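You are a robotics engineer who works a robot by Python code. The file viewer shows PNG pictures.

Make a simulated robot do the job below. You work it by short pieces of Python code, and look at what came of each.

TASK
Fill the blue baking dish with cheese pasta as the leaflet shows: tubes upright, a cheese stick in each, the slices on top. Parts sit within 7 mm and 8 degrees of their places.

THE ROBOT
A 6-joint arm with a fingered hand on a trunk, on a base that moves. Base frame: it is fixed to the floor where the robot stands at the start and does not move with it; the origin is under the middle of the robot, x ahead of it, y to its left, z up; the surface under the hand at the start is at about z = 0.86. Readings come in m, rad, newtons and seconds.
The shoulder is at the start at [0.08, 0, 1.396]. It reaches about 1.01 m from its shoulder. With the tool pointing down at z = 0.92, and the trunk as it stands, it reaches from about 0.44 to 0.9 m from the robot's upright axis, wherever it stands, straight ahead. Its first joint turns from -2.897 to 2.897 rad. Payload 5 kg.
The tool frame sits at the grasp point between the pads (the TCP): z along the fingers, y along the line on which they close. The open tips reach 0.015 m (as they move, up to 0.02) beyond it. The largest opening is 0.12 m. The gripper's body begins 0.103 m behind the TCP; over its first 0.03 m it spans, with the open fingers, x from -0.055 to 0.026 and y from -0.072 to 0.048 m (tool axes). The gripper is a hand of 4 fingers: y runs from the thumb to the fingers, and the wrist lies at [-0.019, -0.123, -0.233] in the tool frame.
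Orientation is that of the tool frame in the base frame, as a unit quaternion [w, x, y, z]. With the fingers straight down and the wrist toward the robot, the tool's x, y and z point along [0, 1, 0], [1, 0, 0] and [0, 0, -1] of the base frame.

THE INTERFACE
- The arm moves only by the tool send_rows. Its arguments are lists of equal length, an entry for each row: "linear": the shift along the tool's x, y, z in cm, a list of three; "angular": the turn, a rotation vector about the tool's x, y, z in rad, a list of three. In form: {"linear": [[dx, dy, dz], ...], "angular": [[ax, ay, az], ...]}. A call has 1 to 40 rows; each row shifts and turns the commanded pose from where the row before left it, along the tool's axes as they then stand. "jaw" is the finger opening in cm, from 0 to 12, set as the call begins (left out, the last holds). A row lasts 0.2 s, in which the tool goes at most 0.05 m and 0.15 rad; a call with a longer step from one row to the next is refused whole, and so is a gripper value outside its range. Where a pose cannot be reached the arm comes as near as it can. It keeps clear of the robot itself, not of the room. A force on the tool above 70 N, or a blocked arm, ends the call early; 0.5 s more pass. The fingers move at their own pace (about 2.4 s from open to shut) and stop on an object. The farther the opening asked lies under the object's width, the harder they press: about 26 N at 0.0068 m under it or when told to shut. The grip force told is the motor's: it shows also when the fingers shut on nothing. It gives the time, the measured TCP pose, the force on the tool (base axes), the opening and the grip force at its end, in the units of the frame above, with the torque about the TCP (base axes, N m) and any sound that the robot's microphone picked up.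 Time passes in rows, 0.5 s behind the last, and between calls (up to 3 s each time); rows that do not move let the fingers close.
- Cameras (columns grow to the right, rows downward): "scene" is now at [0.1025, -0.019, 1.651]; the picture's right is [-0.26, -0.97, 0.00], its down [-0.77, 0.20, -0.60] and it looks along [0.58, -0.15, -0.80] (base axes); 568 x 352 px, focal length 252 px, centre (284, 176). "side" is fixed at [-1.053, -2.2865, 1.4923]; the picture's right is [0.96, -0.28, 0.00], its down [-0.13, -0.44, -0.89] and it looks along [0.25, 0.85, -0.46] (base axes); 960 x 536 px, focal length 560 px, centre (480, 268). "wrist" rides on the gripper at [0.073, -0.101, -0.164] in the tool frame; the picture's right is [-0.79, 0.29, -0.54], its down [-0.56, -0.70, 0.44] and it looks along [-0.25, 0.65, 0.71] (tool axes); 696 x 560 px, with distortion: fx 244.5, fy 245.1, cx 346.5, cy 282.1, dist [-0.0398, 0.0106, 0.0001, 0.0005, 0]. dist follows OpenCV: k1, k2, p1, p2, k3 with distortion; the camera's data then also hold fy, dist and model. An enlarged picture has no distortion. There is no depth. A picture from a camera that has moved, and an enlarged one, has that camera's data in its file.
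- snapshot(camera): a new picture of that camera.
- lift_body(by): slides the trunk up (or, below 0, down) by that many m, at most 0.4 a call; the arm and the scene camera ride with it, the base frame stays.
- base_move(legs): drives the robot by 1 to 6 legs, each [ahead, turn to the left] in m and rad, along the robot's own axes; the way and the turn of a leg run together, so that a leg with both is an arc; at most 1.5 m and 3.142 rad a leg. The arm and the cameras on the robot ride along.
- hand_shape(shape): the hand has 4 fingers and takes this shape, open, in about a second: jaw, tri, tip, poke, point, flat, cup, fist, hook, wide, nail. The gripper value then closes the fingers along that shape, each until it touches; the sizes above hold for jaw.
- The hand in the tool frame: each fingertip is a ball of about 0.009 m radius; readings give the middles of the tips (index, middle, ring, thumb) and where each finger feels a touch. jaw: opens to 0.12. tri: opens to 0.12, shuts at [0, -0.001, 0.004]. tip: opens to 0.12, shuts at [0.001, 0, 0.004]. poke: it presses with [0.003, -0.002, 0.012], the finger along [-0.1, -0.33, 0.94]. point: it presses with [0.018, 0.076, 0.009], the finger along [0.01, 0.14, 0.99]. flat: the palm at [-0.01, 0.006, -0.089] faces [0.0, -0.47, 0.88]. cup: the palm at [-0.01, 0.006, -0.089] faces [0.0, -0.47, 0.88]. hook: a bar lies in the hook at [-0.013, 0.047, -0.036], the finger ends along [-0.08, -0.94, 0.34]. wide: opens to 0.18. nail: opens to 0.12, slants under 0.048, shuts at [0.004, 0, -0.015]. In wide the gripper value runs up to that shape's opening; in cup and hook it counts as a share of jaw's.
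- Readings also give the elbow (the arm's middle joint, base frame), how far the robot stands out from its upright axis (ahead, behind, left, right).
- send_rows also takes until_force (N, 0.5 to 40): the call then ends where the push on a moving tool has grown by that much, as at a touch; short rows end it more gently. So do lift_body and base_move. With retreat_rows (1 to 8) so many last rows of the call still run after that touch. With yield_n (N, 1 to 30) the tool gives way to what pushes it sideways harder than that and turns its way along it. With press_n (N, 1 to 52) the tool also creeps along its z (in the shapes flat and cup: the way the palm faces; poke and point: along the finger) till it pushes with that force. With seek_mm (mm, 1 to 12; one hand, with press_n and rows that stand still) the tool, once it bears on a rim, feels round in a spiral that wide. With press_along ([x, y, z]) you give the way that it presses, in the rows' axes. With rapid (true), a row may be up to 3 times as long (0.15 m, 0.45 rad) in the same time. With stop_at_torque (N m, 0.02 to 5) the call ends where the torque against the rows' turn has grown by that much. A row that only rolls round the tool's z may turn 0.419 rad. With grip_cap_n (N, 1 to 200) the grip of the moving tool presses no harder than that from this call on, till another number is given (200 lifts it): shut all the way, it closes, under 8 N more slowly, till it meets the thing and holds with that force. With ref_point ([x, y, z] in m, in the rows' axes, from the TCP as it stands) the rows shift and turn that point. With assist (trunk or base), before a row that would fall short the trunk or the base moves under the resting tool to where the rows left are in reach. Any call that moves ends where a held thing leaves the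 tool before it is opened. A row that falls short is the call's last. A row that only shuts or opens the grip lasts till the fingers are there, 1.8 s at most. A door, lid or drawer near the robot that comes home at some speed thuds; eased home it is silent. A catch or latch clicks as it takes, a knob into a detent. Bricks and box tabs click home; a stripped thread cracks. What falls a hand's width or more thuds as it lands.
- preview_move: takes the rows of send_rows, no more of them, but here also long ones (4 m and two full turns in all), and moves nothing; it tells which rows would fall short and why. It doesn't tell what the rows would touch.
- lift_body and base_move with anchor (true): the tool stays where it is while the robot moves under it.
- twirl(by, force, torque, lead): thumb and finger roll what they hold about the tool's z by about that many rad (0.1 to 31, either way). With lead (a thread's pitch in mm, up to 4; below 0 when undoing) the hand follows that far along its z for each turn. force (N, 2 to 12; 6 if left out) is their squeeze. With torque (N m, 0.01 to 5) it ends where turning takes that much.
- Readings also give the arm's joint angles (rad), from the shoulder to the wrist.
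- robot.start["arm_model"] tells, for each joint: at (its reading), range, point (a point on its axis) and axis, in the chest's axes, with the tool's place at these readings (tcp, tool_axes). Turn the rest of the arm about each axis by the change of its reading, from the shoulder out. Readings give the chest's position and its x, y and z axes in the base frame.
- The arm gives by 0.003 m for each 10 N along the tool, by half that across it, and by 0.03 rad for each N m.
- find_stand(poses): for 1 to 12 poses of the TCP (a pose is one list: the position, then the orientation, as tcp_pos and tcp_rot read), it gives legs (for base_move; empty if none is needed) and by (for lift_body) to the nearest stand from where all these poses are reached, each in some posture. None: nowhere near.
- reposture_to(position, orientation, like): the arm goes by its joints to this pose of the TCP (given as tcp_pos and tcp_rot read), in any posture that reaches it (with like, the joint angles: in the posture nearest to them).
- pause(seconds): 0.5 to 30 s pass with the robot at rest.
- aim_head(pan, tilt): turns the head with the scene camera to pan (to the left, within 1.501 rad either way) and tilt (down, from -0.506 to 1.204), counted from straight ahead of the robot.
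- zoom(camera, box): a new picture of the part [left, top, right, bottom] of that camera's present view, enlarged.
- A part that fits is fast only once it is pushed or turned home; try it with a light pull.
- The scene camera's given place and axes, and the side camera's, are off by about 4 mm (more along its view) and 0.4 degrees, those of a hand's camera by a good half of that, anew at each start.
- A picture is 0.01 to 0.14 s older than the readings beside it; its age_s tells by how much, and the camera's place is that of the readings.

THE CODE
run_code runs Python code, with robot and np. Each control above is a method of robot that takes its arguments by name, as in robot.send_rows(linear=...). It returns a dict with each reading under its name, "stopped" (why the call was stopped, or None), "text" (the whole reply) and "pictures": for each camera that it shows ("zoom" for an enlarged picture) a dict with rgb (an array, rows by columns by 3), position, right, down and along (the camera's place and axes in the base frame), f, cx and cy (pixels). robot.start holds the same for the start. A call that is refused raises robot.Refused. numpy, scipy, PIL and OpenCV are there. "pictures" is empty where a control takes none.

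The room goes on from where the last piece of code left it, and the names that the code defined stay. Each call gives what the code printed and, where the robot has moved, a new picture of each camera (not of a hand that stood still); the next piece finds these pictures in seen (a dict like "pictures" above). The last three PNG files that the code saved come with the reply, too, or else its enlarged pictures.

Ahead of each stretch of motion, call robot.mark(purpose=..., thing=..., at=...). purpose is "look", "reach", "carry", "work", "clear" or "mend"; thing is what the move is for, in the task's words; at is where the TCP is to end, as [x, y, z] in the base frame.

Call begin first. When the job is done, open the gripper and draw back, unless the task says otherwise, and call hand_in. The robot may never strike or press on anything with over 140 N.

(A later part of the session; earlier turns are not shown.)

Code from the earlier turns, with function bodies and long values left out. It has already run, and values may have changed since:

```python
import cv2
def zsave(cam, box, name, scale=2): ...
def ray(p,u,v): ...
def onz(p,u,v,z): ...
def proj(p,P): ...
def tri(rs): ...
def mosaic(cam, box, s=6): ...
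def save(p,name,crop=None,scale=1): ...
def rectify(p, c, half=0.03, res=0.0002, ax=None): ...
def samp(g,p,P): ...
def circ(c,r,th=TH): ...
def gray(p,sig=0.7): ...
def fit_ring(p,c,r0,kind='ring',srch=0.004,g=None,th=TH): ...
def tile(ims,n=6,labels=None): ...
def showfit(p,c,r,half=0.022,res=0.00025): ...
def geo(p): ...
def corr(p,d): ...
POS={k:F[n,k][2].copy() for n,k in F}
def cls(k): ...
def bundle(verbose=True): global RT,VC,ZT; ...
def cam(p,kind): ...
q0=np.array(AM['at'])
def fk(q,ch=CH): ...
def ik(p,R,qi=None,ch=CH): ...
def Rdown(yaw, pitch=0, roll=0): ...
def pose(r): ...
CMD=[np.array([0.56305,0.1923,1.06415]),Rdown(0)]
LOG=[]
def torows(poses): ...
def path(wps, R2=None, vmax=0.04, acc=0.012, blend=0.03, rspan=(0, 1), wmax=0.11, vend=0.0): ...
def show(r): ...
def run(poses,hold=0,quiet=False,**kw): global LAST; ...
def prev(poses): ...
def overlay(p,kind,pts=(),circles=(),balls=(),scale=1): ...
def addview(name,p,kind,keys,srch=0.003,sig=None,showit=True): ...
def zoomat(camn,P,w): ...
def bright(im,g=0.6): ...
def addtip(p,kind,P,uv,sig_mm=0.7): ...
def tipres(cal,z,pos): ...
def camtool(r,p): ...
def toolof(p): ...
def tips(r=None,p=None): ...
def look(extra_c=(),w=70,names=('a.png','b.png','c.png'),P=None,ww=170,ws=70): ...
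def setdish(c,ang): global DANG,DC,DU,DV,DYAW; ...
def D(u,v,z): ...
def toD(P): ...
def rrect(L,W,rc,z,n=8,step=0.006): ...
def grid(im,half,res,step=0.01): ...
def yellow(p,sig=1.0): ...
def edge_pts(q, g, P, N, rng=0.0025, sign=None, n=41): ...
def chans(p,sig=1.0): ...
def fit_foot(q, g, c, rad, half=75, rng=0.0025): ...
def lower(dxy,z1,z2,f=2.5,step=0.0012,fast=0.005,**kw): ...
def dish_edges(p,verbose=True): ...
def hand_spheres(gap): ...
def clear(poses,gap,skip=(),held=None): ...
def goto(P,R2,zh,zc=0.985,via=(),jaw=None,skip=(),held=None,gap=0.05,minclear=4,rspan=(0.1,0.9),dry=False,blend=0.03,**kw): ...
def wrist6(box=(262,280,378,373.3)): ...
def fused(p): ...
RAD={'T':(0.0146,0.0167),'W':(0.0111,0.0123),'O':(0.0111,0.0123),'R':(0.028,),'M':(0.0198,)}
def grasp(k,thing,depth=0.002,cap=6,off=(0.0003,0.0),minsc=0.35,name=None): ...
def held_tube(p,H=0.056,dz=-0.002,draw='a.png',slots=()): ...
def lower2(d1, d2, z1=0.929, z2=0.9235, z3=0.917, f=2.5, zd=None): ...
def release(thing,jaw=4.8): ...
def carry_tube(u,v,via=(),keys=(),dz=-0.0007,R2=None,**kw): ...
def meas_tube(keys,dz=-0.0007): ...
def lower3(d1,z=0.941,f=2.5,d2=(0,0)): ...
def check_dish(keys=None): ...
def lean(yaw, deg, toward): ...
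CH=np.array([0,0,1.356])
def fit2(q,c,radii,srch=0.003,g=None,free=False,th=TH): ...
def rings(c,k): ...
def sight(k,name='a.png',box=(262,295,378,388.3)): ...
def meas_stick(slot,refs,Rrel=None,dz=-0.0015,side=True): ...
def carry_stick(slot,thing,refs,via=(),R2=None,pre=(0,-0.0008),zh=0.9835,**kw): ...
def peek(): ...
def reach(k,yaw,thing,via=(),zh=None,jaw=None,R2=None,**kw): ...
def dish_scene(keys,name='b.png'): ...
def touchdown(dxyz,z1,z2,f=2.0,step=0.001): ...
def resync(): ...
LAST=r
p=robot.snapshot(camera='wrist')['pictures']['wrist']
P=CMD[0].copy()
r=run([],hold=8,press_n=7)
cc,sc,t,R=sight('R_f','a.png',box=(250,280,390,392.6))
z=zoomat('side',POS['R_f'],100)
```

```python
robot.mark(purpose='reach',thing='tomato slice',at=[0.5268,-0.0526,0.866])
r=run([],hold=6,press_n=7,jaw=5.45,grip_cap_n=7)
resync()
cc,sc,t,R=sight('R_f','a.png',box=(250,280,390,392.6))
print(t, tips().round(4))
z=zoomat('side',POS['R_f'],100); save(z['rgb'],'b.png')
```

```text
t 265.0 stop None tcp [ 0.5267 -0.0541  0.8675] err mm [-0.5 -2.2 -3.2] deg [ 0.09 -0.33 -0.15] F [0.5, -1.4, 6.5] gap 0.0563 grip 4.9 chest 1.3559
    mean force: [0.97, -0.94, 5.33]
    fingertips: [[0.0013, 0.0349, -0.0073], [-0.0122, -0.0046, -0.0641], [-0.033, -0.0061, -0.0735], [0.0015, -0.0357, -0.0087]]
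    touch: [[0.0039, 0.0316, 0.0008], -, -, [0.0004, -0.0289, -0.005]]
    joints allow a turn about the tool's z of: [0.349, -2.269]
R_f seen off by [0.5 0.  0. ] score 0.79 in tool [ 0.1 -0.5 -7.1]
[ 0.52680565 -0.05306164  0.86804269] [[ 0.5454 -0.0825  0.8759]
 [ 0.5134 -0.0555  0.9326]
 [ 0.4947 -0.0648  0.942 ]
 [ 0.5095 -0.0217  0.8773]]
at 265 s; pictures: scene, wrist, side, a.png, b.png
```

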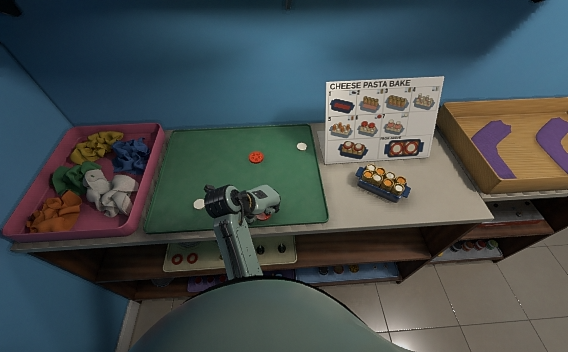

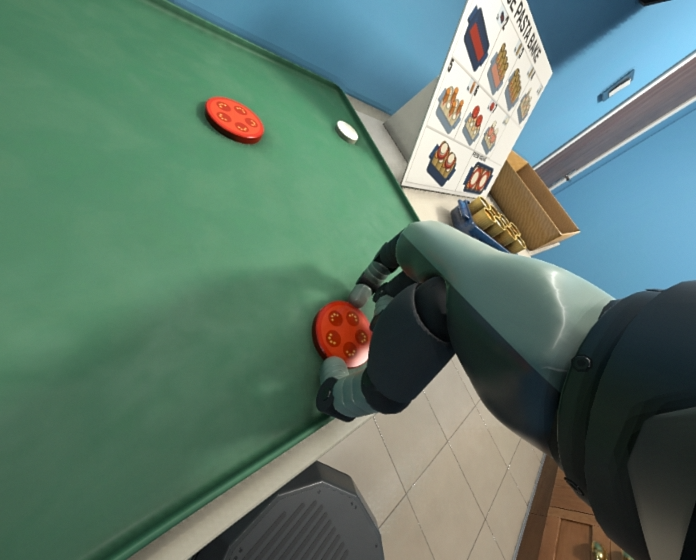

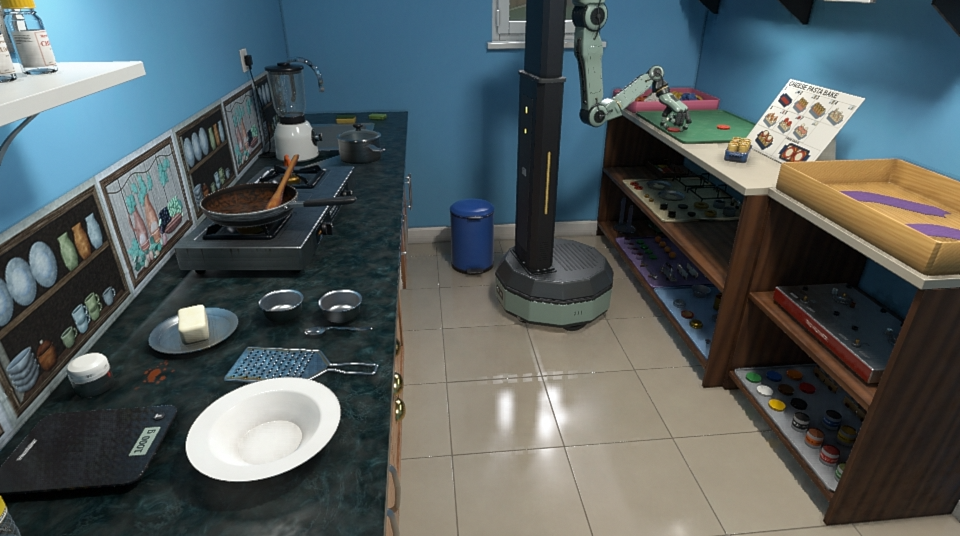

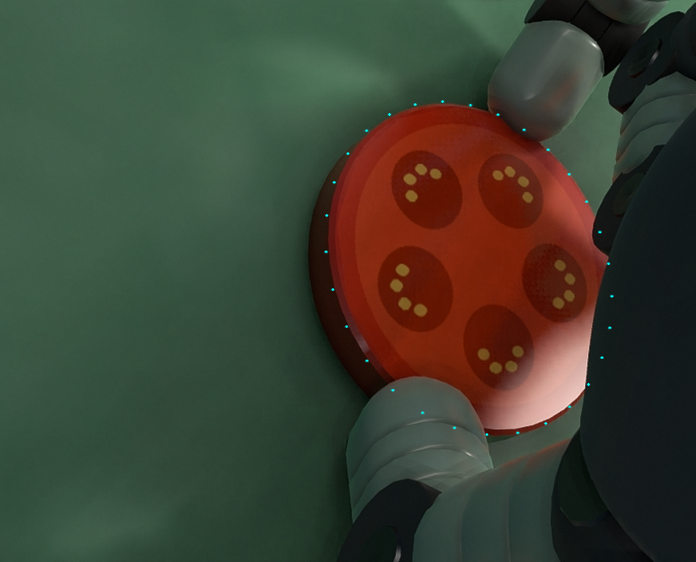

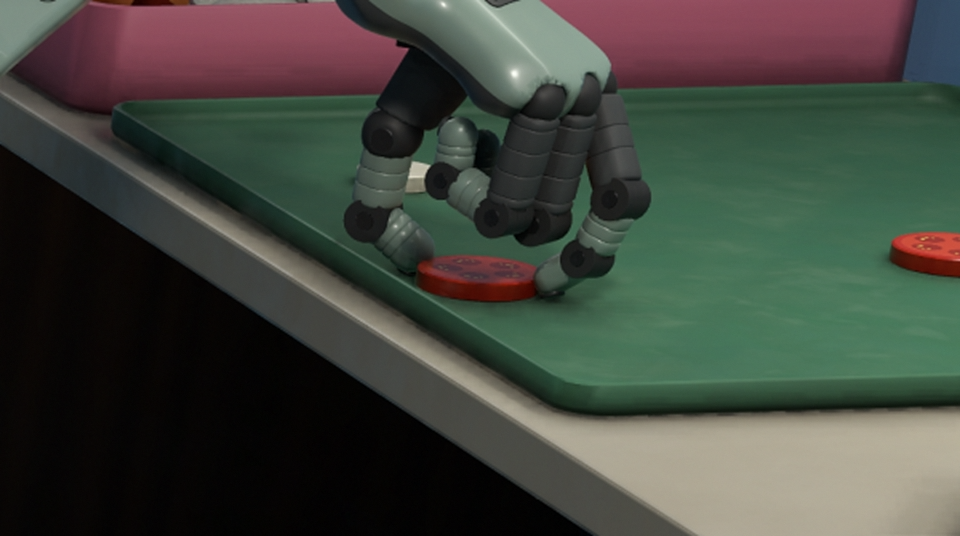

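```python
robot.mark(purpose='carry',thing='tomato slice',at=[0.5268,-0.0526,0.885])
p0=CMD[0].copy(); R=CMD[1]
ps=[(p0+[0,0,dz/1000],R) for dz in (1.5,3,4.5,6.5,9,12,15)]
r=run(ps,hold=1)
resync()
POS['R_f'][2]=CMD[0][2]+0.007
cc,sc,t,R=sight('R_f','a.png',box=(250,280,390,392.6))
print(t, tips().round(4))
z=zoomat('side',POS['R_f'],100); save(z['rgb'],'b.png')
```

```text
t 267.1 stop None tcp [ 0.5268 -0.0517  0.879 ] err mm [-0.4  0.2 -4. ] deg [ 0.22  0.06 -0.04] F [0.3, 1.0, 0.7] gap 0.0537 grip 0.9 chest 1.3556
    fingertips: [[0.0002, 0.0355, -0.01], [-0.0117, -0.0035, -0.0652], [-0.0331, -0.0076, -0.073], [0.0022, -0.0349, -0.011]]
    touch: [[0.0022, 0.0273, -0.0081], -, -, [-0.002, -0.0302, 0.0008]]
    joints allow a turn about the tool's z of: [0.349, -2.094]
R_f seen off by [0.4 1.3 0. ] score 0.7 in tool [ 0.  -0.9 -7. ]
[ 0.5269662  -0.05205826  0.87922652] [[ 0.5453 -0.0829  0.8893]
 [ 0.515  -0.0559  0.9446]
 [ 0.4946 -0.0634  0.9524]
 [ 0.5108 -0.0215  0.8906]]
at 267 s; pictures: scene, wrist, side, a.png, b.png
```

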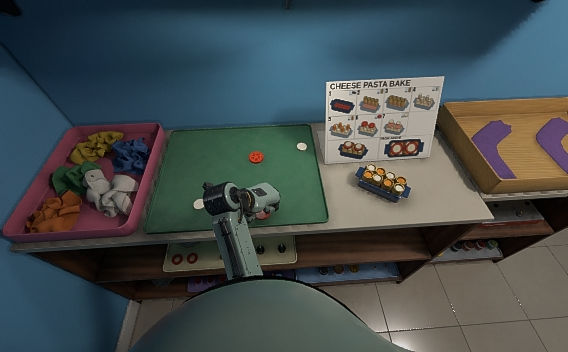

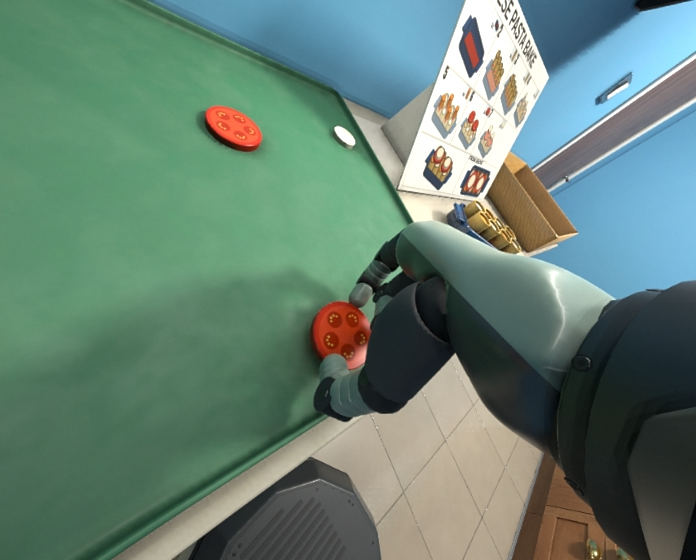

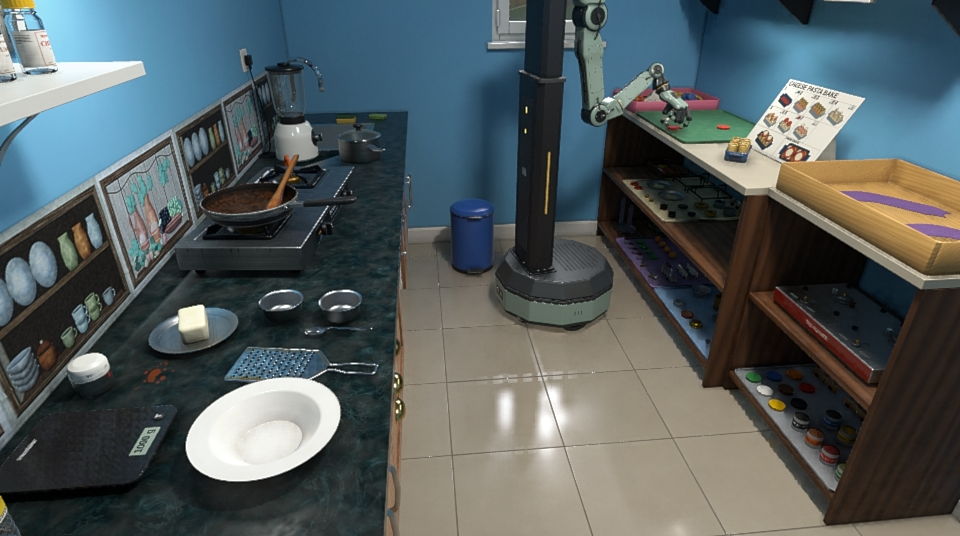

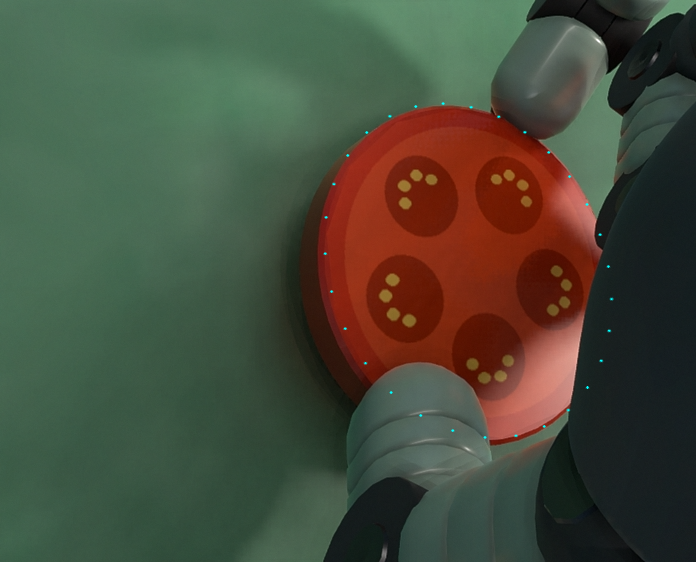

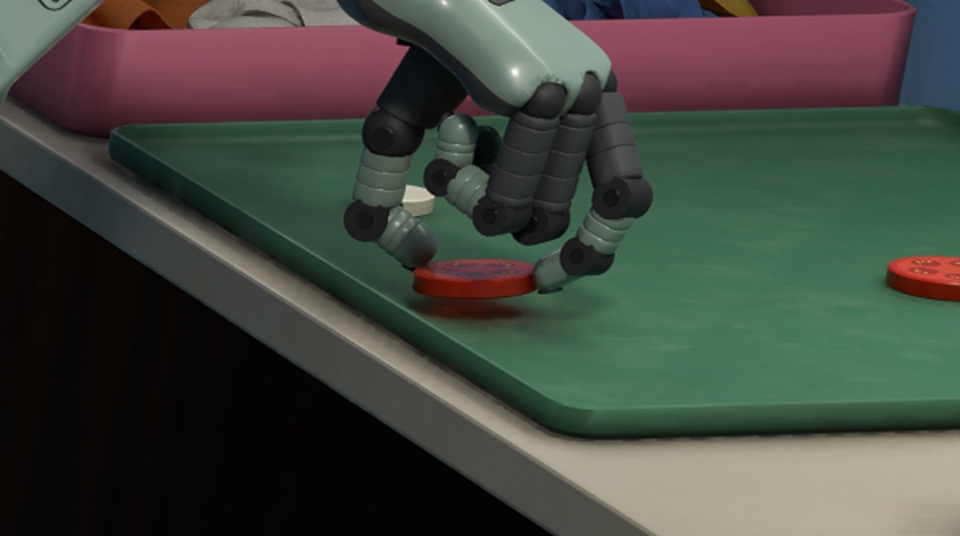

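```python
t,R=toolof(robot.snapshot(camera='wrist')['pictures']['wrist'])
Pt=t+R@np.array([0,0,-0.004])
zs=[zoomat('side',Pt,160) for i in range(4)]
im=np.mean([z['rgb'].astype(float) for z in zs],0)
q=cam(zs[0],'side'); u,v=proj(q,Pt)[0]
cr=im[int(v)-55:int(v)+45,int(u)-80:int(u)+80]
save(np.clip(cv2.resize(cr,None,fx=6,fy=6,interpolation=cv2.INTER_CUBIC)*1.6,0,255).astype(np.uint8),'a.png')
z=zoomat('scene',Pt,60); save(z['rgb'],'b.png')
```

```text
at 267 s; pictures: a.png, b.png
```

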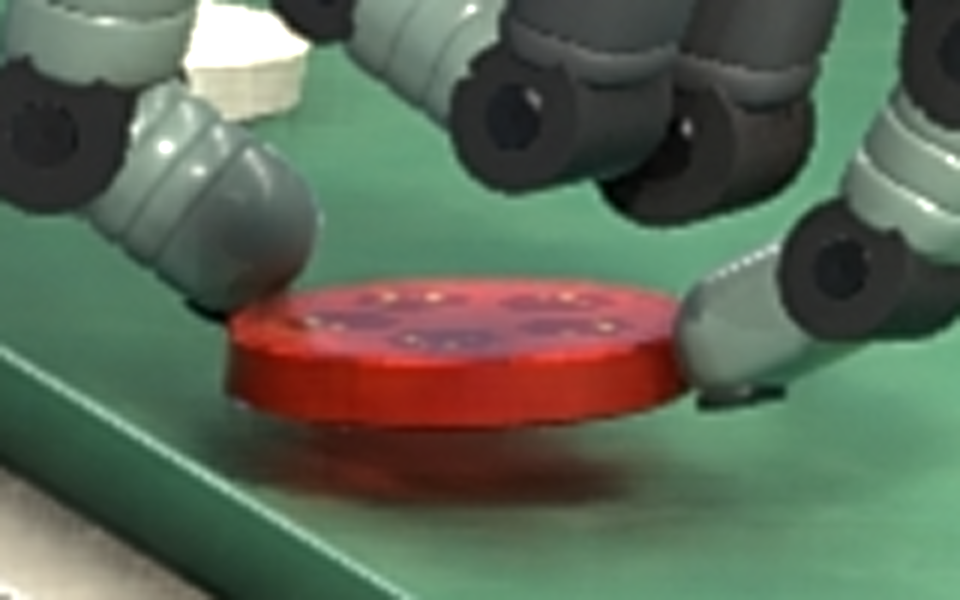

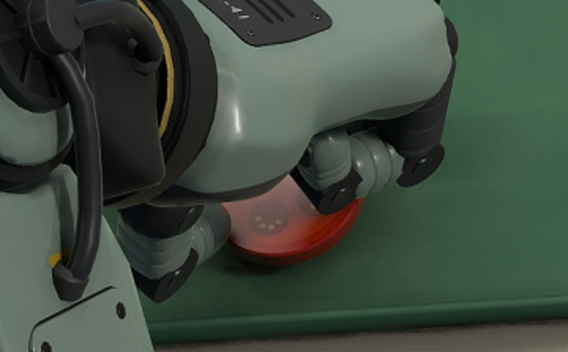

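```python
def holdpic(name='a.png',dz=-0.004):
    t,R=toolof(robot.snapshot(camera='wrist')['pictures']['wrist'])
    Pt=t+R@np.array([0,0,dz])
    zs=[zoomat('side',Pt,160) for i in range(4)]
    im=np.mean([z['rgb'].astype(float) for z in zs],0)
    q=cam(zs[0],'side'); u,v=proj(q,Pt)[0]
    cr=im[int(v)-55:int(v)+45,int(u)-80:int(u)+80]
    save(np.clip(cv2.resize(cr,None,fx=6,fy=6,interpolation=cv2.INTER_CUBIC)*1.6,0,255).astype(np.uint8),name)
p0=CMD[0].copy(); R=CMD[1]
r=run([(p0+[0,0,dz/1000],R) for dz in (0.3,0.8,1.5,2.5)],hold=1,jaw=0,grip_cap_n=2.5)
holdpic('a.png')
p=fused(wrist6((250,280,390,392.6))); save(p['rgb'],'b.png')
```

```text
t 267.9 stop stopped in row 2: the held thing left the tool; the commanded pose is now the measured one tcp [ 0.5258 -0.0527  0.8789] err mm [-1.4 -0.8 -2.8] deg [ 0.22  0.06 -0.04] F [-0.7, 0.2, -0.4] gap 0.0472 grip 0.1 chest 1.3556
    fingertips: [[0.0035, 0.0314, -0.0146], [-0.0118, -0.0042, -0.0553], [-0.0333, -0.0088, -0.0661], [0.0022, -0.0317, -0.0159]]
    joints allow a turn about the tool's z of: [0.349, -2.094]
    stopped in row 2: the held thing left the tool; the commanded pose is now the measured one
STOPPED; CMD set to measured
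at 269 s; pictures: scene, wrist, side, a.png, b.png
```

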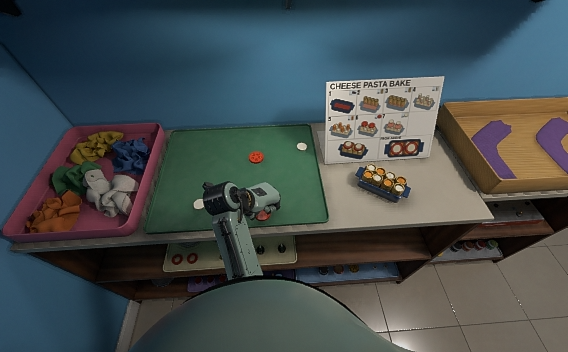

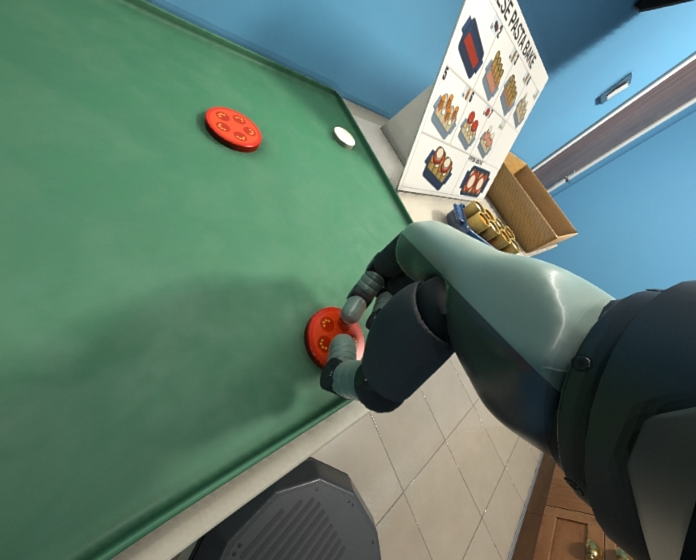

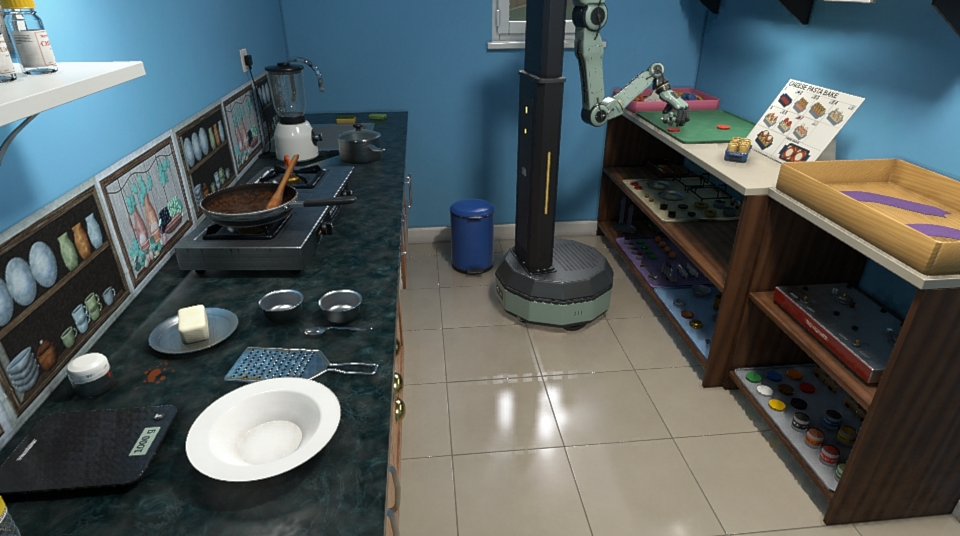

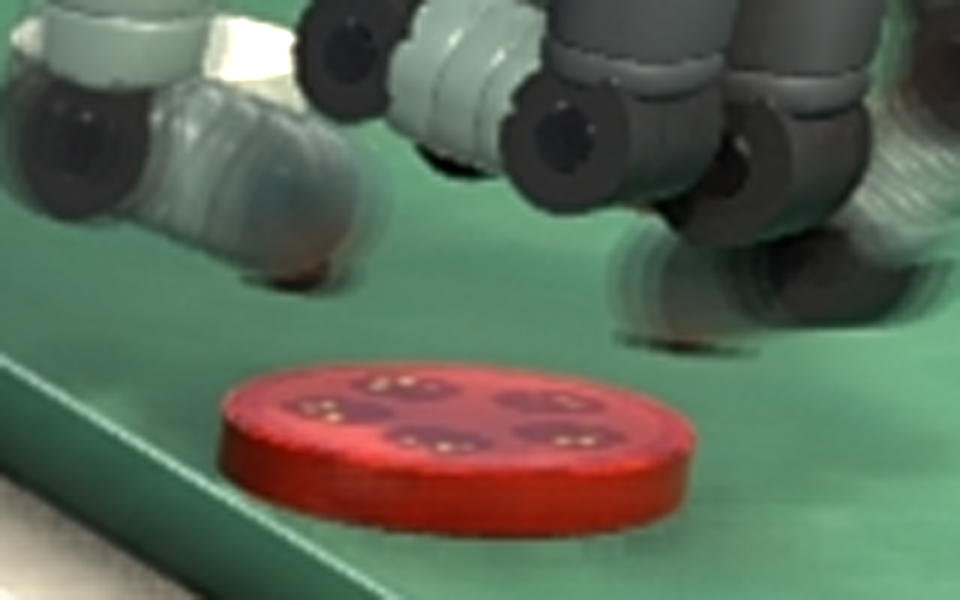

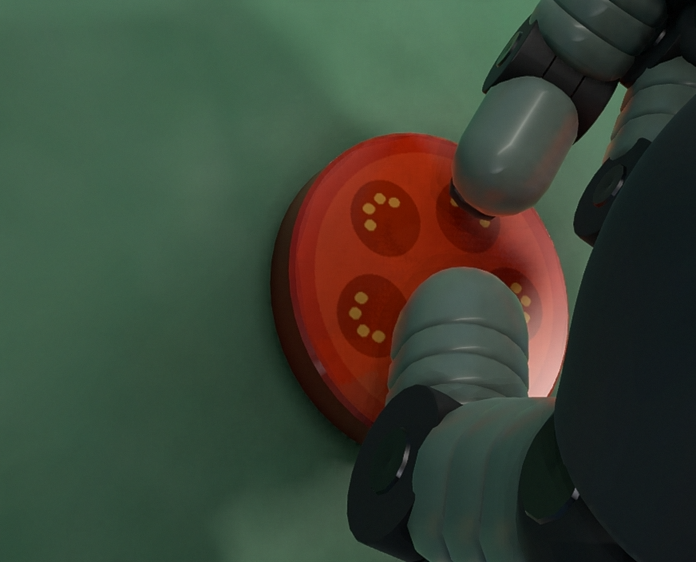

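```python
for c0,c1,r in LOG[-22:]:
    p,R=pose(r); 
    print(r['t'],r.get('shape'),'tcp',p,'gap',r['finger_gap'],'grip',r['grip_force'],'F',r['ft_force'],'T',r['wrist_torque'],'pitch',round(np.degrees(np.arcsin(R[2,1])),1))
    print('      tips',(np.array(r['fingertips'])[[0,1,3]]*1000).round(1).tolist(),'touch',r.get('touch'))
print(robot.start['text'])
```

```text
224.8 tri tcp [0.6313 0.2692 0.9157] gap 0.0377 grip 0.1 F [-0.2, 0.3, -0.3] T [-0.03, 0.01, -0.02] pitch -0.0
      tips [[11.2, 27.9, 4.9], [-11.4, 28.1, 4.8], [0.2, -29.9, 3.0]] touch None
226.1 tri tcp [0.6312 0.2696 0.9157] gap 0.0171 grip 6.4 F [0.4, 0.8, 0.8] T [-0.02, -0.02, 0.03] pitch -0.0
      tips [[11.7, 18.0, 4.8], [-11.5, 17.5, 5.3], [-0.1, -17.8, 3.4]] touch [[0.0083, 0.0122, 0.0045], [-0.0063, 0.0114, 0.0037], None, [0.0004, -0.0089, 0.0043]]
231.0 tri tcp [ 0.5012 -0.4874  0.9847] gap 0.0163 grip 5.8 F [1.1, -0.3, -0.8] T [-0.01, 0.0, -0.02] pitch -0.3
      tips [[11.9, 16.7, 3.7], [-11.7, 16.9, 4.1], [-0.3, -19.3, 4.2]] touch [[0.0081, 0.0118, 0.0037], [-0.006, 0.0108, 0.0035], None, [-0.0005, -0.0111, 0.0037]]
233.4 tri tcp [ 0.5028 -0.4888  0.9408] gap 0.0163 grip 5.7 F [-0.5, 0.1, -0.3] T [-0.01, 0.0, -0.02] pitch -0.1
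      tips [[11.9, 16.7, 3.7], [-11.7, 16.9, 4.1], [-0.3, -19.3, 4.2]] touch [[0.0079, 0.0108, 0.0037], [-0.0071, 0.0111, 0.0039], None, [-0.0004, -0.0105, 0.0041]]
234.9 tri tcp [ 0.5029 -0.4888  0.9411] gap 0.0363 grip 0.1 F [0.3, -0.1, 0.2] T [-0.01, 0.01, -0.02] pitch -0.1
      tips [[10.0, 27.3, 4.7], [-11.6, 28.0, 5.1], [-0.7, -28.9, 3.9]] touch None
238.1 tri tcp [ 0.5325 -0.0552  0.8977] gap 0.068 grip 0.1 F [0.9, -0.2, 0.4] T [0.0, 0.01, 0.0] pitch -0.1
      tips [[9.9, 43.8, 5.3], [-11.4, 43.5, 5.6], [-0.3, -45.3, 4.0]] touch None
240.8 tri tcp [ 0.5317 -0.0569  0.8803] gap 0.0707 grip 0.1 F [0.8, 0.0, 0.3] T [-0.05, 0.01, 0.02] pitch 0.0
      tips [[9.9, 43.8, 5.3], [-10.9, 43.8, 4.0], [-0.3, -45.3, 4.0]] touch [None, [-0.0165, 0.0426, 0.0163], None, None]
241.7 tri tcp [ 0.5319 -0.0568  0.8803] gap 0.0533 grip 0.0 F [0.0, 0.3, 1.0] T [0.03, -0.03, 0.01] pitch -0.1
      tips [[10.8, 32.6, 5.1], [-11.4, 34.3, 4.8], [0.4, -38.6, 3.7]] touch [[0.0093, 0.0257, 0.0071], [-0.0113, 0.0278, 0.0086], None, [0.0008, -0.0333, 0.0079]]
243.0 tri tcp [ 0.5319 -0.0567  0.8913] gap 0.0407 grip 0.1 F [0.4, -0.6, -0.4] T [-0.01, -0.01, -0.01] pitch -0.1
      tips [[10.3, 26.7, 4.0], [-12.4, 29.4, 3.5], [-0.2, -28.6, 3.7]] touch None
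245.7 tri tcp [ 0.5279 -0.0544  0.8918] gap 0.0645 grip 0.0 F [0.8, -0.3, -0.2] T [-0.02, 0.0, -0.03] pitch 1.2
      tips [[11.8, 42.8, 4.7], [-11.2, 42.3, 4.6], [0.1, -44.1, 3.7]] touch None
247.6 tri tcp [ 0.5285 -0.0532  0.8809] gap 0.0658 grip 0.0 F [0.0, 0.0, -0.4] T [0.02, 0.03, 0.01] pitch 1.2
      tips [[11.8, 42.8, 4.7], [-11.2, 42.3, 4.6], [-0.3, -43.7, 3.6]] touch None
250.8 tri tcp [ 0.5285 -0.0529  0.8809] gap 0.0488 grip 5.0 F [-1.1, 0.5, 2.7] T [0.04, 0.03, -0.03] pitch 1.2
      tips [[11.6, 31.2, 4.4], [-11.7, 32.2, 4.2], [-0.4, -36.6, 3.4]] touch [[0.009, 0.0242, 0.0079], [-0.0096, 0.0255, 0.008], None, [-0.0003, -0.0311, 0.0085]]
252.3 tri tcp [ 0.5288 -0.0549  0.8899] gap 0.0276 grip 0.1 F [-0.6, 0.7, 0.6] T [0.01, 0.03, 0.02] pitch 1.2
      tips [[11.4, 20.7, 4.5], [-11.2, 21.9, 4.2], [0.3, -25.1, 3.3]] touch [None, None, None, [0.0038, -0.0292, 0.014]]
254.6 tri tcp [ 0.5267 -0.0547  0.8944] gap 0.0639 grip 0.2 F [-0.2, 0.1, 0.5] T [0.02, -0.01, 0.03] pitch 3.2
      tips [[12.1, 40.7, 4.8], [-11.7, 41.8, 4.9], [0.0, -42.8, 4.6]] touch None
256.6 tri tcp [ 0.5262 -0.0536  0.8826] gap 0.0655 grip 0.0 F [0.2, -0.4, 5.1] T [0.2, 0.09, 0.01] pitch 2.9
      tips [[12.1, 40.7, 4.8], [-11.7, 41.8, 4.9], [0.0, -42.8, 4.6]] touch [None, None, None, [0.0043, -0.048, 0.0146]]
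257.6 tri tcp [ 0.527  -0.0538  0.9013] gap 0.0661 grip 0.1 F [-0.5, -0.5, 0.3] T [0.06, 0.01, 0.0] pitch -0.1
      tips [[12.1, 40.7, 4.8], [-11.7, 41.8, 4.9], [0.0, -42.8, 4.6]] touch None
260.2 nail tcp [ 0.5267 -0.054   0.9012] gap 0.0634 grip 0.0 F [0.4, -0.4, 0.0] T [0.02, 0.03, 0.0] pitch -0.1
      tips [[0.2, 40.9, -2.2], [-12.0, -3.9, -55.4], [-0.6, -41.8, -2.6]] touch None
261.6 nail tcp [ 0.5241 -0.0524  0.8788] gap 0.0595 grip 0.0 F [-0.6, -0.6, -0.5] T [0.02, 0.0, 0.0] pitch -0.1
      tips [[-0.3, 37.6, -5.9], [-11.9, -4.2, -56.2], [0.5, -40.5, -7.0]] touch None
263.4 nail tcp [ 0.5272 -0.0532  0.8702] gap 0.059 grip 0.0 F [-1.7, 0.9, 7.5] T [0.0, 0.03, 0.05] pitch -0.1
      tips [[-0.4, 39.5, -6.4], [-11.9, -4.2, -56.2], [0.2, -40.0, -7.8]] touch [[0.0036, 0.0382, 0.0051], None, None, [-0.0042, -0.0379, 0.0052]]
265.0 nail tcp [ 0.5267 -0.0541  0.8675] gap 0.0563 grip 4.9 F [0.5, -1.4, 6.5] T [-0.12, -0.07, -0.02] pitch 0.1
      tips [[1.3, 34.9, -7.3], [-12.2, -4.6, -64.1], [1.5, -35.7, -8.7]] touch [[0.0039, 0.0316, 0.0008], None, None, [0.0004, -0.0289, -0.005]]
267.1 nail tcp [ 0.5268 -0.0517  0.879 ] gap 0.0537 grip 0.9 F [0.3, 1.0, 0.7] T [-0.03, 0.02, -0.01] pitch -0.2
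      tips [[0.2, 35.5, -10.0], [-11.7, -3.5, -65.2], [2.2, -34.9, -11.0]] touch [[0.0022, 0.0273, -0.0081], None, None, [-0.002, -0.0302, 0.0008]]
267.9 nail tcp [ 0.5258 -0.0527  0.8789] gap 0.0472 grip 0.1 F [-0.7, 0.2, -0.4] T [-0.02, -0.01, 0.01] pitch -0.2
      tips [[3.5, 31.4, -14.6], [-11.8, -4.2, -55.3], [2.2, -31.7, -15.9]] touch None
t: 0.0
tcp_pos: [0.5631, 0.1923, 1.0641]
tcp_rot: [0.0, 0.707, 0.707, 0.0]
ft_force: [-0.8, -0.2, 0.2]
wrist_torque: [-0.02, 0.04, -0.01]
finger_gap: 0.1193
grip_force: 0.0
shape: jaw
fingertips: [[0.0084, 0.0684, 0.0036], [-0.0146, 0.0688, 0.0045], [-0.0354, 0.0692, 0.0], [0.0, -0.0691, 0.0021]]
joint angles: [-0.443, 0.372, 0.0, 2.201, -0.283, -1.962, 0.253]
elbow: [0.2462, 0.0786, 1.0317]
trunk travel left (down, up): [-0.675, 0.165]
robot x, y, heading: [-0.0011, -0.0024, 0.001]
stands out: [0.656, 0.296, 0.338, 0.338]
chest position: [0.0001, 0.0011, 1.3958]
chest axes: [[1.0, 0.0, -0.0001], [0.0, 1.0, -0.0001], [0.0001, 0.0001, 1.0]]
head pan, tilt: [-0.258, 0.925]
at 269 s; pictures: none, as the robot has not moved
```

```python
print(robot.start['arm_model'])
pw=robot.snapshot(camera='wrist')['pictures']['wrist']; t,R=toolof(pw); C=pw['position']; print(C)
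z=zoomat('scene',C,95); save(bright(overlay(z,'scene',pts=[C])),'a.png')
z=zoomat('side',C,100); save(bright(overlay(z,'side',pts=[C])),'b.png')
```

```text
{'at': [-0.44384, 0.37228, 0.0, 2.20086, -0.28292, -1.96123, 0.2529], 'range': [[-2.86234, 2.86234], [-1.15192, 2.16421], [0.0, 0.0], [0.03491, 2.56563], [-2.86234, 2.86234], [-2.00713, 2.00713], [-3.00197, 3.00197]], 'point': [[0.0799, -0.0001, 0.1051], [0.0799, -0.0001, 0.0001], [0.12, 0.019, -0.1137], [0.2462, 0.079, -0.365], [0.3286, 0.1182, -0.2942], [0.4409, 0.1716, -0.0994], [0.483, 0.1716, -0.1553]], 'axis': [[0.0001, 0.0001, -1.0], [0.4295, -0.9031, 0.0], [0.0, 0.0, 0.0], [0.4295, -0.9031, 0.0], [0.486, 0.2311, 0.8429], [0.1999, -0.9682, 0.1502], [0.6018, 0.0004, -0.7987]], 'slides': [False, False, False, False, False, False, False], 'tcp': [0.5638, 0.1911, -0.3324], 'tool_axes': [[-0.0001, 1.0, 0.0004], [1.0, 0.0001, 0.0], [0.0, 0.0004, -1.0]]}
[0.5378 0.0714 1.0455]
at 269 s; pictures: a.png, b.png
```

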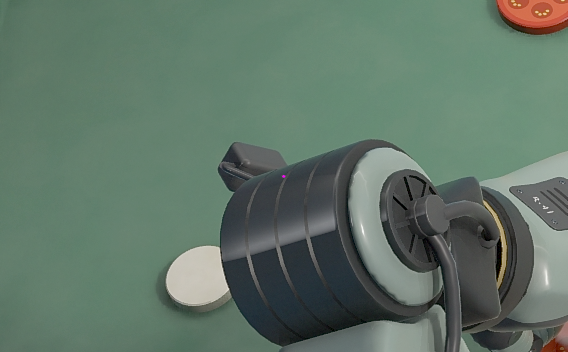

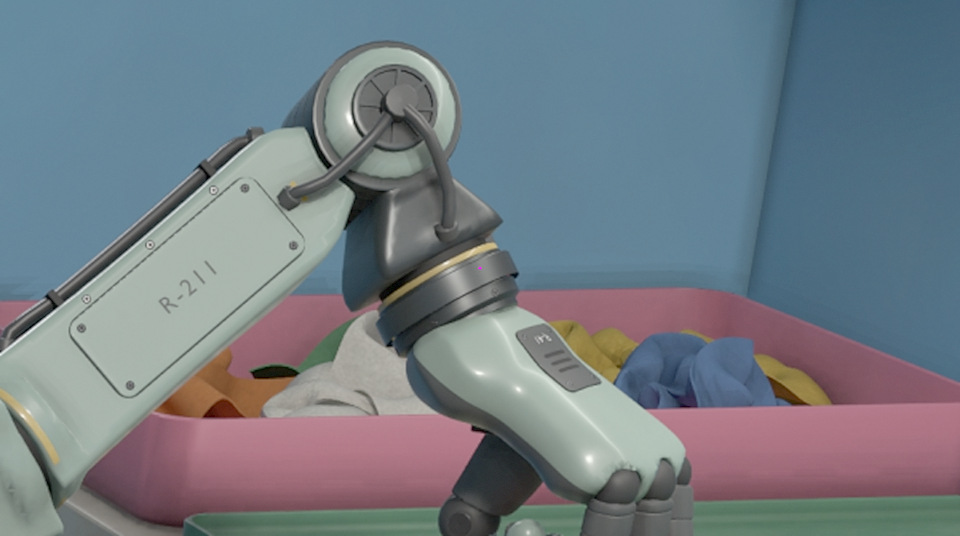

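```python
qn=np.array(LAST['joint angles']); print(qn, CH)
cc,sc,t,R=None,None,None,None
tg={'R_f':np.r_[POS['R_f'][:2],0.877],'R_b':np.r_[POS['R_b'][:2],0.877],'DL':D(-0.0348,0,0.937),'DR':D(0.0348,0,0.937)}
for k,P in tg.items():
    print(k,P.round(3))
    for yaw in range(-120,121,15):
        R=Rdown(yaw,0,-57); best=None
        for qi in (qn,q0,[0,0.5,0,1.5,1.2,-1.2,0],[0,0.5,0,1.5,-1.2,-1.2,0],[0,0.5,0,1.5,-1.2,-1.2,1.5],[0,0.5,0,1.5,1.2,-1.2,-1.5]):
            q,e=ik(P,R,qi)
            if e<1e-3 and q[5]<0: best=q;break
        if best is None: print('  ',yaw,'-'); continue
        _,_,pts=fk(best); C=P+R@np.array([0.0765,-0.11,-0.174])
        print('  ',yaw,best.round(2),'elbow',pts[3].round(2),'wrist',pts[5].round(2),'cam',C.round(3))
```

```text
[-0.113  0.072  0.     2.103 -0.599 -1.824  0.888] [0.    0.    1.356]
R_f [ 0.526 -0.053  0.877]
   -120 -
   -105 -
   -90 -
   -75 -
   -60 -
   -45 [-0.32  0.35  0.    1.32 -1.12 -1.95  0.45] elbow [0.25 0.06 1.03] wrist [0.57 0.17 1.02] cam [0.581 0.158 0.908]
   -30 [-0.37  0.21  0.    1.52 -1.14 -1.79  0.3 ] elbow [0.19 0.04 1.01] wrist [0.51 0.17 1.02] cam [0.525 0.165 0.908]
   -15 [-0.4   0.07  0.    1.7  -1.12 -1.59  0.17] elbow [0.14 0.03 0.99] wrist [0.46 0.16 1.02] cam [0.468 0.157 0.908]
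   0 [-0.39 -0.07  0.    1.85 -1.05 -1.36  0.03] elbow [0.09 0.   0.99] wrist [0.4  0.13 1.02] cam [0.416 0.135 0.908]
   15 [-0.32 -0.21  0.    1.98 -0.92 -1.09 -0.15] elbow [ 0.04 -0.01  0.99] wrist [0.36 0.09 1.02] cam [0.371 0.1   0.908]
   30 [-0.18 -0.32  0.    2.07 -0.65 -0.8  -0.48] elbow [-0.01 -0.02  1.  ] wrist [0.33 0.05 1.02] cam [0.337 0.055 0.908]
   45 [ 0.04 -0.37  0.    2.11 -0.02 -0.61 -1.17] elbow [-0.03  0.    1.  ] wrist [ 0.31 -0.01  1.02] cam [0.316 0.002 0.908]
   60 [ 0.29 -0.36  0.    2.1   0.65 -0.78 -1.92] elbow [-0.02  0.03  1.  ] wrist [ 0.3  -0.07  1.02] cam [ 0.309 -0.054  0.908]
   75 [ 0.48 -0.28  0.    2.04  0.95 -1.13 -2.29] elbow [0.01 0.03 0.99] wrist [ 0.32 -0.12  1.02] cam [ 0.316 -0.11   0.908]
   90 [ 0.59 -0.16  0.    1.94  1.08 -1.44 -2.47] elbow [0.06 0.01 0.99] wrist [ 0.34 -0.18  1.02] cam [ 0.339 -0.163  0.908]
   105 [ 0.63 -0.02  0.    1.8   1.14 -1.71 -2.6 ] elbow [ 0.1  -0.02  0.99] wrist [ 0.38 -0.22  1.02] cam [ 0.373 -0.207  0.908]
   120 [ 0.63  0.12  0.    1.63  1.16 -1.93 -2.73] elbow [ 0.15 -0.05  1.  ] wrist [ 0.43 -0.25  1.02] cam [ 0.419 -0.242  0.908]
R_b [ 0.773 -0.078  0.877]
   -120 -
   -105 -
   -90 -
   -75 -
   -60 -
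   -45 -
   -30 -
   -15 [-0.21  0.78  0.    0.57 -1.17 -1.24  0.47] elbow [0.39 0.07 1.13] wrist [0.7  0.13 1.02] cam [0.715 0.132 0.908]
   0 [-0.19  0.54  0.    1.02 -1.07 -1.07  0.13] elbow [0.32 0.04 1.07] wrist [0.65 0.11 1.02] cam [0.663 0.11  0.908]
   15 [-0.13  0.39  0.    1.26 -0.88 -0.86 -0.18] elbow [0.27 0.02 1.03] wrist [0.61 0.07 1.02] cam [0.618 0.075 0.908]
   30 [-0.04  0.29  0.    1.41 -0.53 -0.67 -0.61] elbow [0.23 0.01 1.02] wrist [0.57 0.02 1.02] cam [0.584 0.03  0.908]
   45 [ 0.07  0.24  0.    1.47  0.03 -0.59 -1.23] elbow [ 0.21 -0.01  1.01] wrist [ 0.56 -0.03  1.02] cam [ 0.562 -0.023  0.908]
   60 [ 0.19  0.25  0.    1.46  0.57 -0.71 -1.83] elbow [ 0.22 -0.03  1.01] wrist [ 0.55 -0.09  1.02] cam [ 0.555 -0.079  0.908]
   75 [ 0.3   0.31  0.    1.37  0.89 -0.93 -2.23] elbow [ 0.24 -0.05  1.02] wrist [ 0.56 -0.15  1.02] cam [ 0.563 -0.135  0.908]
   90 [ 0.38  0.43  0.    1.19  1.06 -1.18 -2.51] elbow [ 0.27 -0.08  1.04] wrist [ 0.59 -0.2   1.02] cam [ 0.585 -0.188  0.908]
   105 [ 0.42  0.6   0.    0.9   1.13 -1.4  -2.76] elbow [ 0.32 -0.11  1.08] wrist [ 0.63 -0.24  1.02] cam [ 0.62  -0.233  0.908]
   120 -
DL [ 0.553 -0.463  0.937]
   -120 -
   -105 -
   -90 -
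   -75 -
   -60 [ 0.43  0.69  0.    0.92 -1.11 -1.48  0.29] elbow [ 0.34 -0.12  1.11] wrist [ 0.65 -0.26  1.08] cam [ 0.66  -0.274  0.968]
   -45 [ 0.44  0.5   0.    1.24 -1.04 -1.31  0.03] elbow [ 0.29 -0.1   1.06] wrist [ 0.6  -0.25  1.08] cam [ 0.608 -0.253  0.968]
   -30 [ 0.49  0.36  0.    1.47 -0.88 -1.11 -0.22] elbow [ 0.24 -0.08  1.03] wrist [ 0.54 -0.24  1.08] cam [ 0.551 -0.246  0.968]
   -15 [ 0.56  0.25  0.    1.63 -0.62 -0.93 -0.54] elbow [ 0.2  -0.07  1.01] wrist [ 0.48 -0.25  1.08] cam [ 0.495 -0.254  0.968]
   0 [ 0.67  0.19  0.    1.72 -0.21 -0.81 -0.98] elbow [ 0.17 -0.07  1.  ] wrist [ 0.43 -0.28  1.08] cam [ 0.443 -0.276  0.968]
   15 [ 0.8   0.17  0.    1.75  0.28 -0.83 -1.49] elbow [ 0.15 -0.08  1.  ] wrist [ 0.39 -0.32  1.08] cam [ 0.398 -0.311  0.968]
   30 [ 0.93  0.21  0.    1.69  0.67 -0.98 -1.91] elbow [ 0.15 -0.1   1.01] wrist [ 0.35 -0.36  1.08] cam [ 0.364 -0.356  0.968]
   45 [ 1.02  0.29  0.    1.58  0.92 -1.2  -2.21] elbow [ 0.16 -0.13  1.02] wrist [ 0.34 -0.42  1.08] cam [ 0.342 -0.408  0.968]
   60 [ 1.09  0.42  0.    1.39  1.06 -1.43 -2.44] elbow [ 0.17 -0.18  1.04] wrist [ 0.33 -0.48  1.08] cam [ 0.335 -0.465  0.968]
   75 [ 1.11  0.57  0.    1.13  1.13 -1.64 -2.66] elbow [ 0.19 -0.23  1.07] wrist [ 0.34 -0.53  1.08] cam [ 0.343 -0.521  0.968]
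   90 [ 1.11  0.79  0.    0.73  1.09 -1.8  -2.94] elbow [ 0.22 -0.28  1.14] wrist [ 0.37 -0.59  1.08] cam [ 0.365 -0.573  0.968]
   105 -
   120 -
DR [ 0.503 -0.512  0.937]
   -120 -
   -105 -
   -90 -
   -75 [ 0.54  0.86  0.    0.59 -1.12 -1.55  0.49] elbow [ 0.36 -0.17  1.16] wrist [ 0.65 -0.35  1.08] cam [ 0.655 -0.357  0.968]
   -60 [ 0.54  0.61  0.    1.05 -1.09 -1.41  0.18] elbow [ 0.31 -0.14  1.09] wrist [ 0.6  -0.31  1.08] cam [ 0.61  -0.323  0.968]
   -45 [ 0.56  0.45  0.    1.34 -0.99 -1.23 -0.06] elbow [ 0.26 -0.11  1.05] wrist [ 0.55 -0.29  1.08] cam [ 0.558 -0.301  0.968]
   -30 [ 0.62  0.32  0.    1.54 -0.79 -1.03 -0.34] elbow [ 0.21 -0.1   1.02] wrist [ 0.49 -0.29  1.08] cam [ 0.501 -0.294  0.968]
   -15 [ 0.71  0.23  0.    1.67 -0.47 -0.86 -0.7 ] elbow [ 0.18 -0.08  1.01] wrist [ 0.43 -0.3   1.08] cam [ 0.445 -0.302  0.968]
   0 [ 0.83  0.18  0.    1.73 -0.01 -0.79 -1.18] elbow [ 0.15 -0.08  1.  ] wrist [ 0.38 -0.33  1.08] cam [ 0.393 -0.324  0.968]
   15 [ 0.96  0.18  0.    1.73  0.45 -0.87 -1.67] elbow [ 0.14 -0.09  1.  ] wrist [ 0.34 -0.37  1.08] cam [ 0.348 -0.359  0.968]
   30 [ 1.07  0.24  0.    1.65  0.79 -1.07 -2.04] elbow [ 0.14 -0.12  1.01] wrist [ 0.3  -0.41  1.08] cam [ 0.314 -0.404  0.968]
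   45 [ 1.16  0.34  0.    1.5   0.99 -1.29 -2.3 ] elbow [ 0.15 -0.16  1.03] wrist [ 0.29 -0.47  1.08] cam [ 0.292 -0.457  0.968]
   60 [ 1.21  0.48  0.    1.29  1.1  -1.52 -2.53] elbow [ 0.16 -0.21  1.05] wrist [ 0.28 -0.53  1.08] cam [ 0.285 -0.513  0.968]
   75 [ 1.22  0.65  0.    0.98  1.13 -1.71 -2.76] elbow [ 0.18 -0.26  1.1 ] wrist [ 0.29 -0.58  1.08] cam [ 0.293 -0.57   0.968]
   90 -
   105 -
   120 -
at 269 s; pictures: none, as the robot has not moved
```

```python
POS['R_f'][2]=0.8748
pw=fused(wrist6((250,280,390,392.6))); q=cam(pw,'wrist')
cc,kk,sc=fit2(q,POS['R_f'],RAD['R'],0.004); print(cc,sc); POS['R_f'][:2]=cc[:2]
z=robot.zoom(camera='wrist',box=[150,300,400,501])['pictures']['zoom']; save(bright(z['rgb']),'a.png')
z=zoomat('scene',POS['R_f'],95); save(bright(overlay(z,'scene',circles=[(cc,0.029)])),'b.png')
p=robot.snapshot(camera='wrist')['pictures']['wrist']; save(overlay(p,'wrist',circles=[(cc,0.029)]),'c.png')
```

```text
[ 0.52573617 -0.05039772  0.8748    ] 0.7296913408090995
at 269 s; pictures: a.png, b.png, c.png
```

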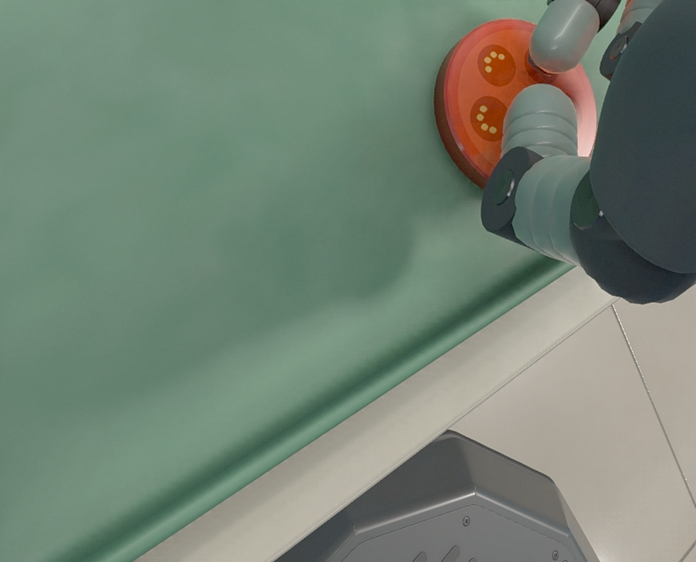

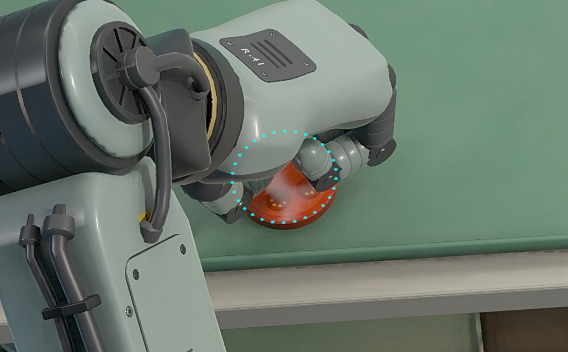

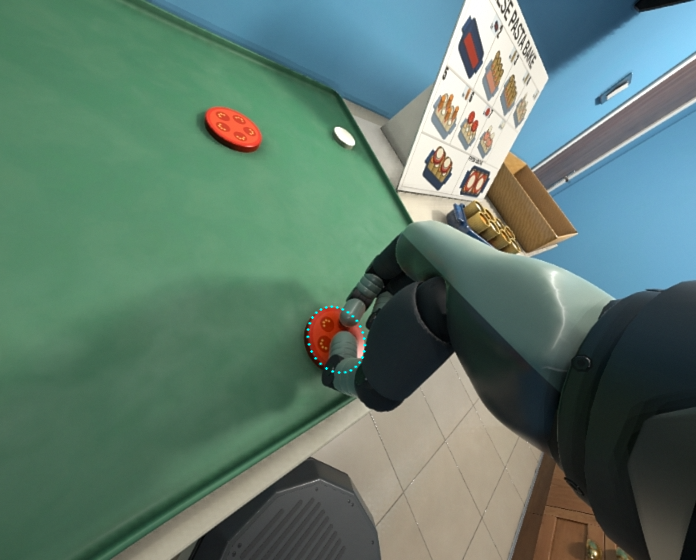

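```python
zw=robot.zoom(camera='wrist',box=[150,300,400,501])['pictures']['zoom']; qw=cam(zw,'wrist'); qs=cam(z,'scene')
def line(q,a,b,zz):
    A=onz(q,a[0],a[1],zz) ; B=onz(q,b[0],b[1],zz); d=(B-A)[:2]; d/=np.linalg.norm(d); n=np.array([d[1],-d[0]]); n*=-np.sign(n[0])
    return round(float((A[:2]-cc[:2])@n)*1000,1), round(float(np.degrees(np.arctan2(n[1],n[0]))),1)
for zz in (0.860,0.8653,0.870,0.874,0.878):
    print(zz,'wrist outer',line(qw,(135,560),(573,268),zz),'inner top',line(qw,(98,560),(560,263),zz),'inner base',line(qw,(55,560),(540,257),zz),'| scene outer base',line(qs,(250,270),(560,250),zz),'top',line(qs,(250,256),(560,237),zz))
```

```text
0.86 wrist outer (53.7, 169.7) inner top (50.2, 169.5) inner base (45.4, 169.7) | scene outer base (48.6, 169.6) top (40.3, 169.4)
0.8653 wrist outer (52.5, 169.7) inner top (49.1, 169.5) inner base (44.5, 169.7) | scene outer base (51.2, 169.6) top (43.0, 169.4)
0.87 wrist outer (51.4, 169.7) inner top (48.2, 169.5) inner base (43.6, 169.7) | scene outer base (53.5, 169.6) top (45.3, 169.4)
0.874 wrist outer (50.5, 169.7) inner top (47.4, 169.5) inner base (42.9, 169.7) | scene outer base (55.5, 169.6) top (47.3, 169.4)
0.878 wrist outer (49.6, 169.7) inner top (46.5, 169.5) inner base (42.2, 169.7) | scene outer base (57.5, 169.6) top (49.3, 169.4)
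at 269 s; pictures: 711_zoom.png
```

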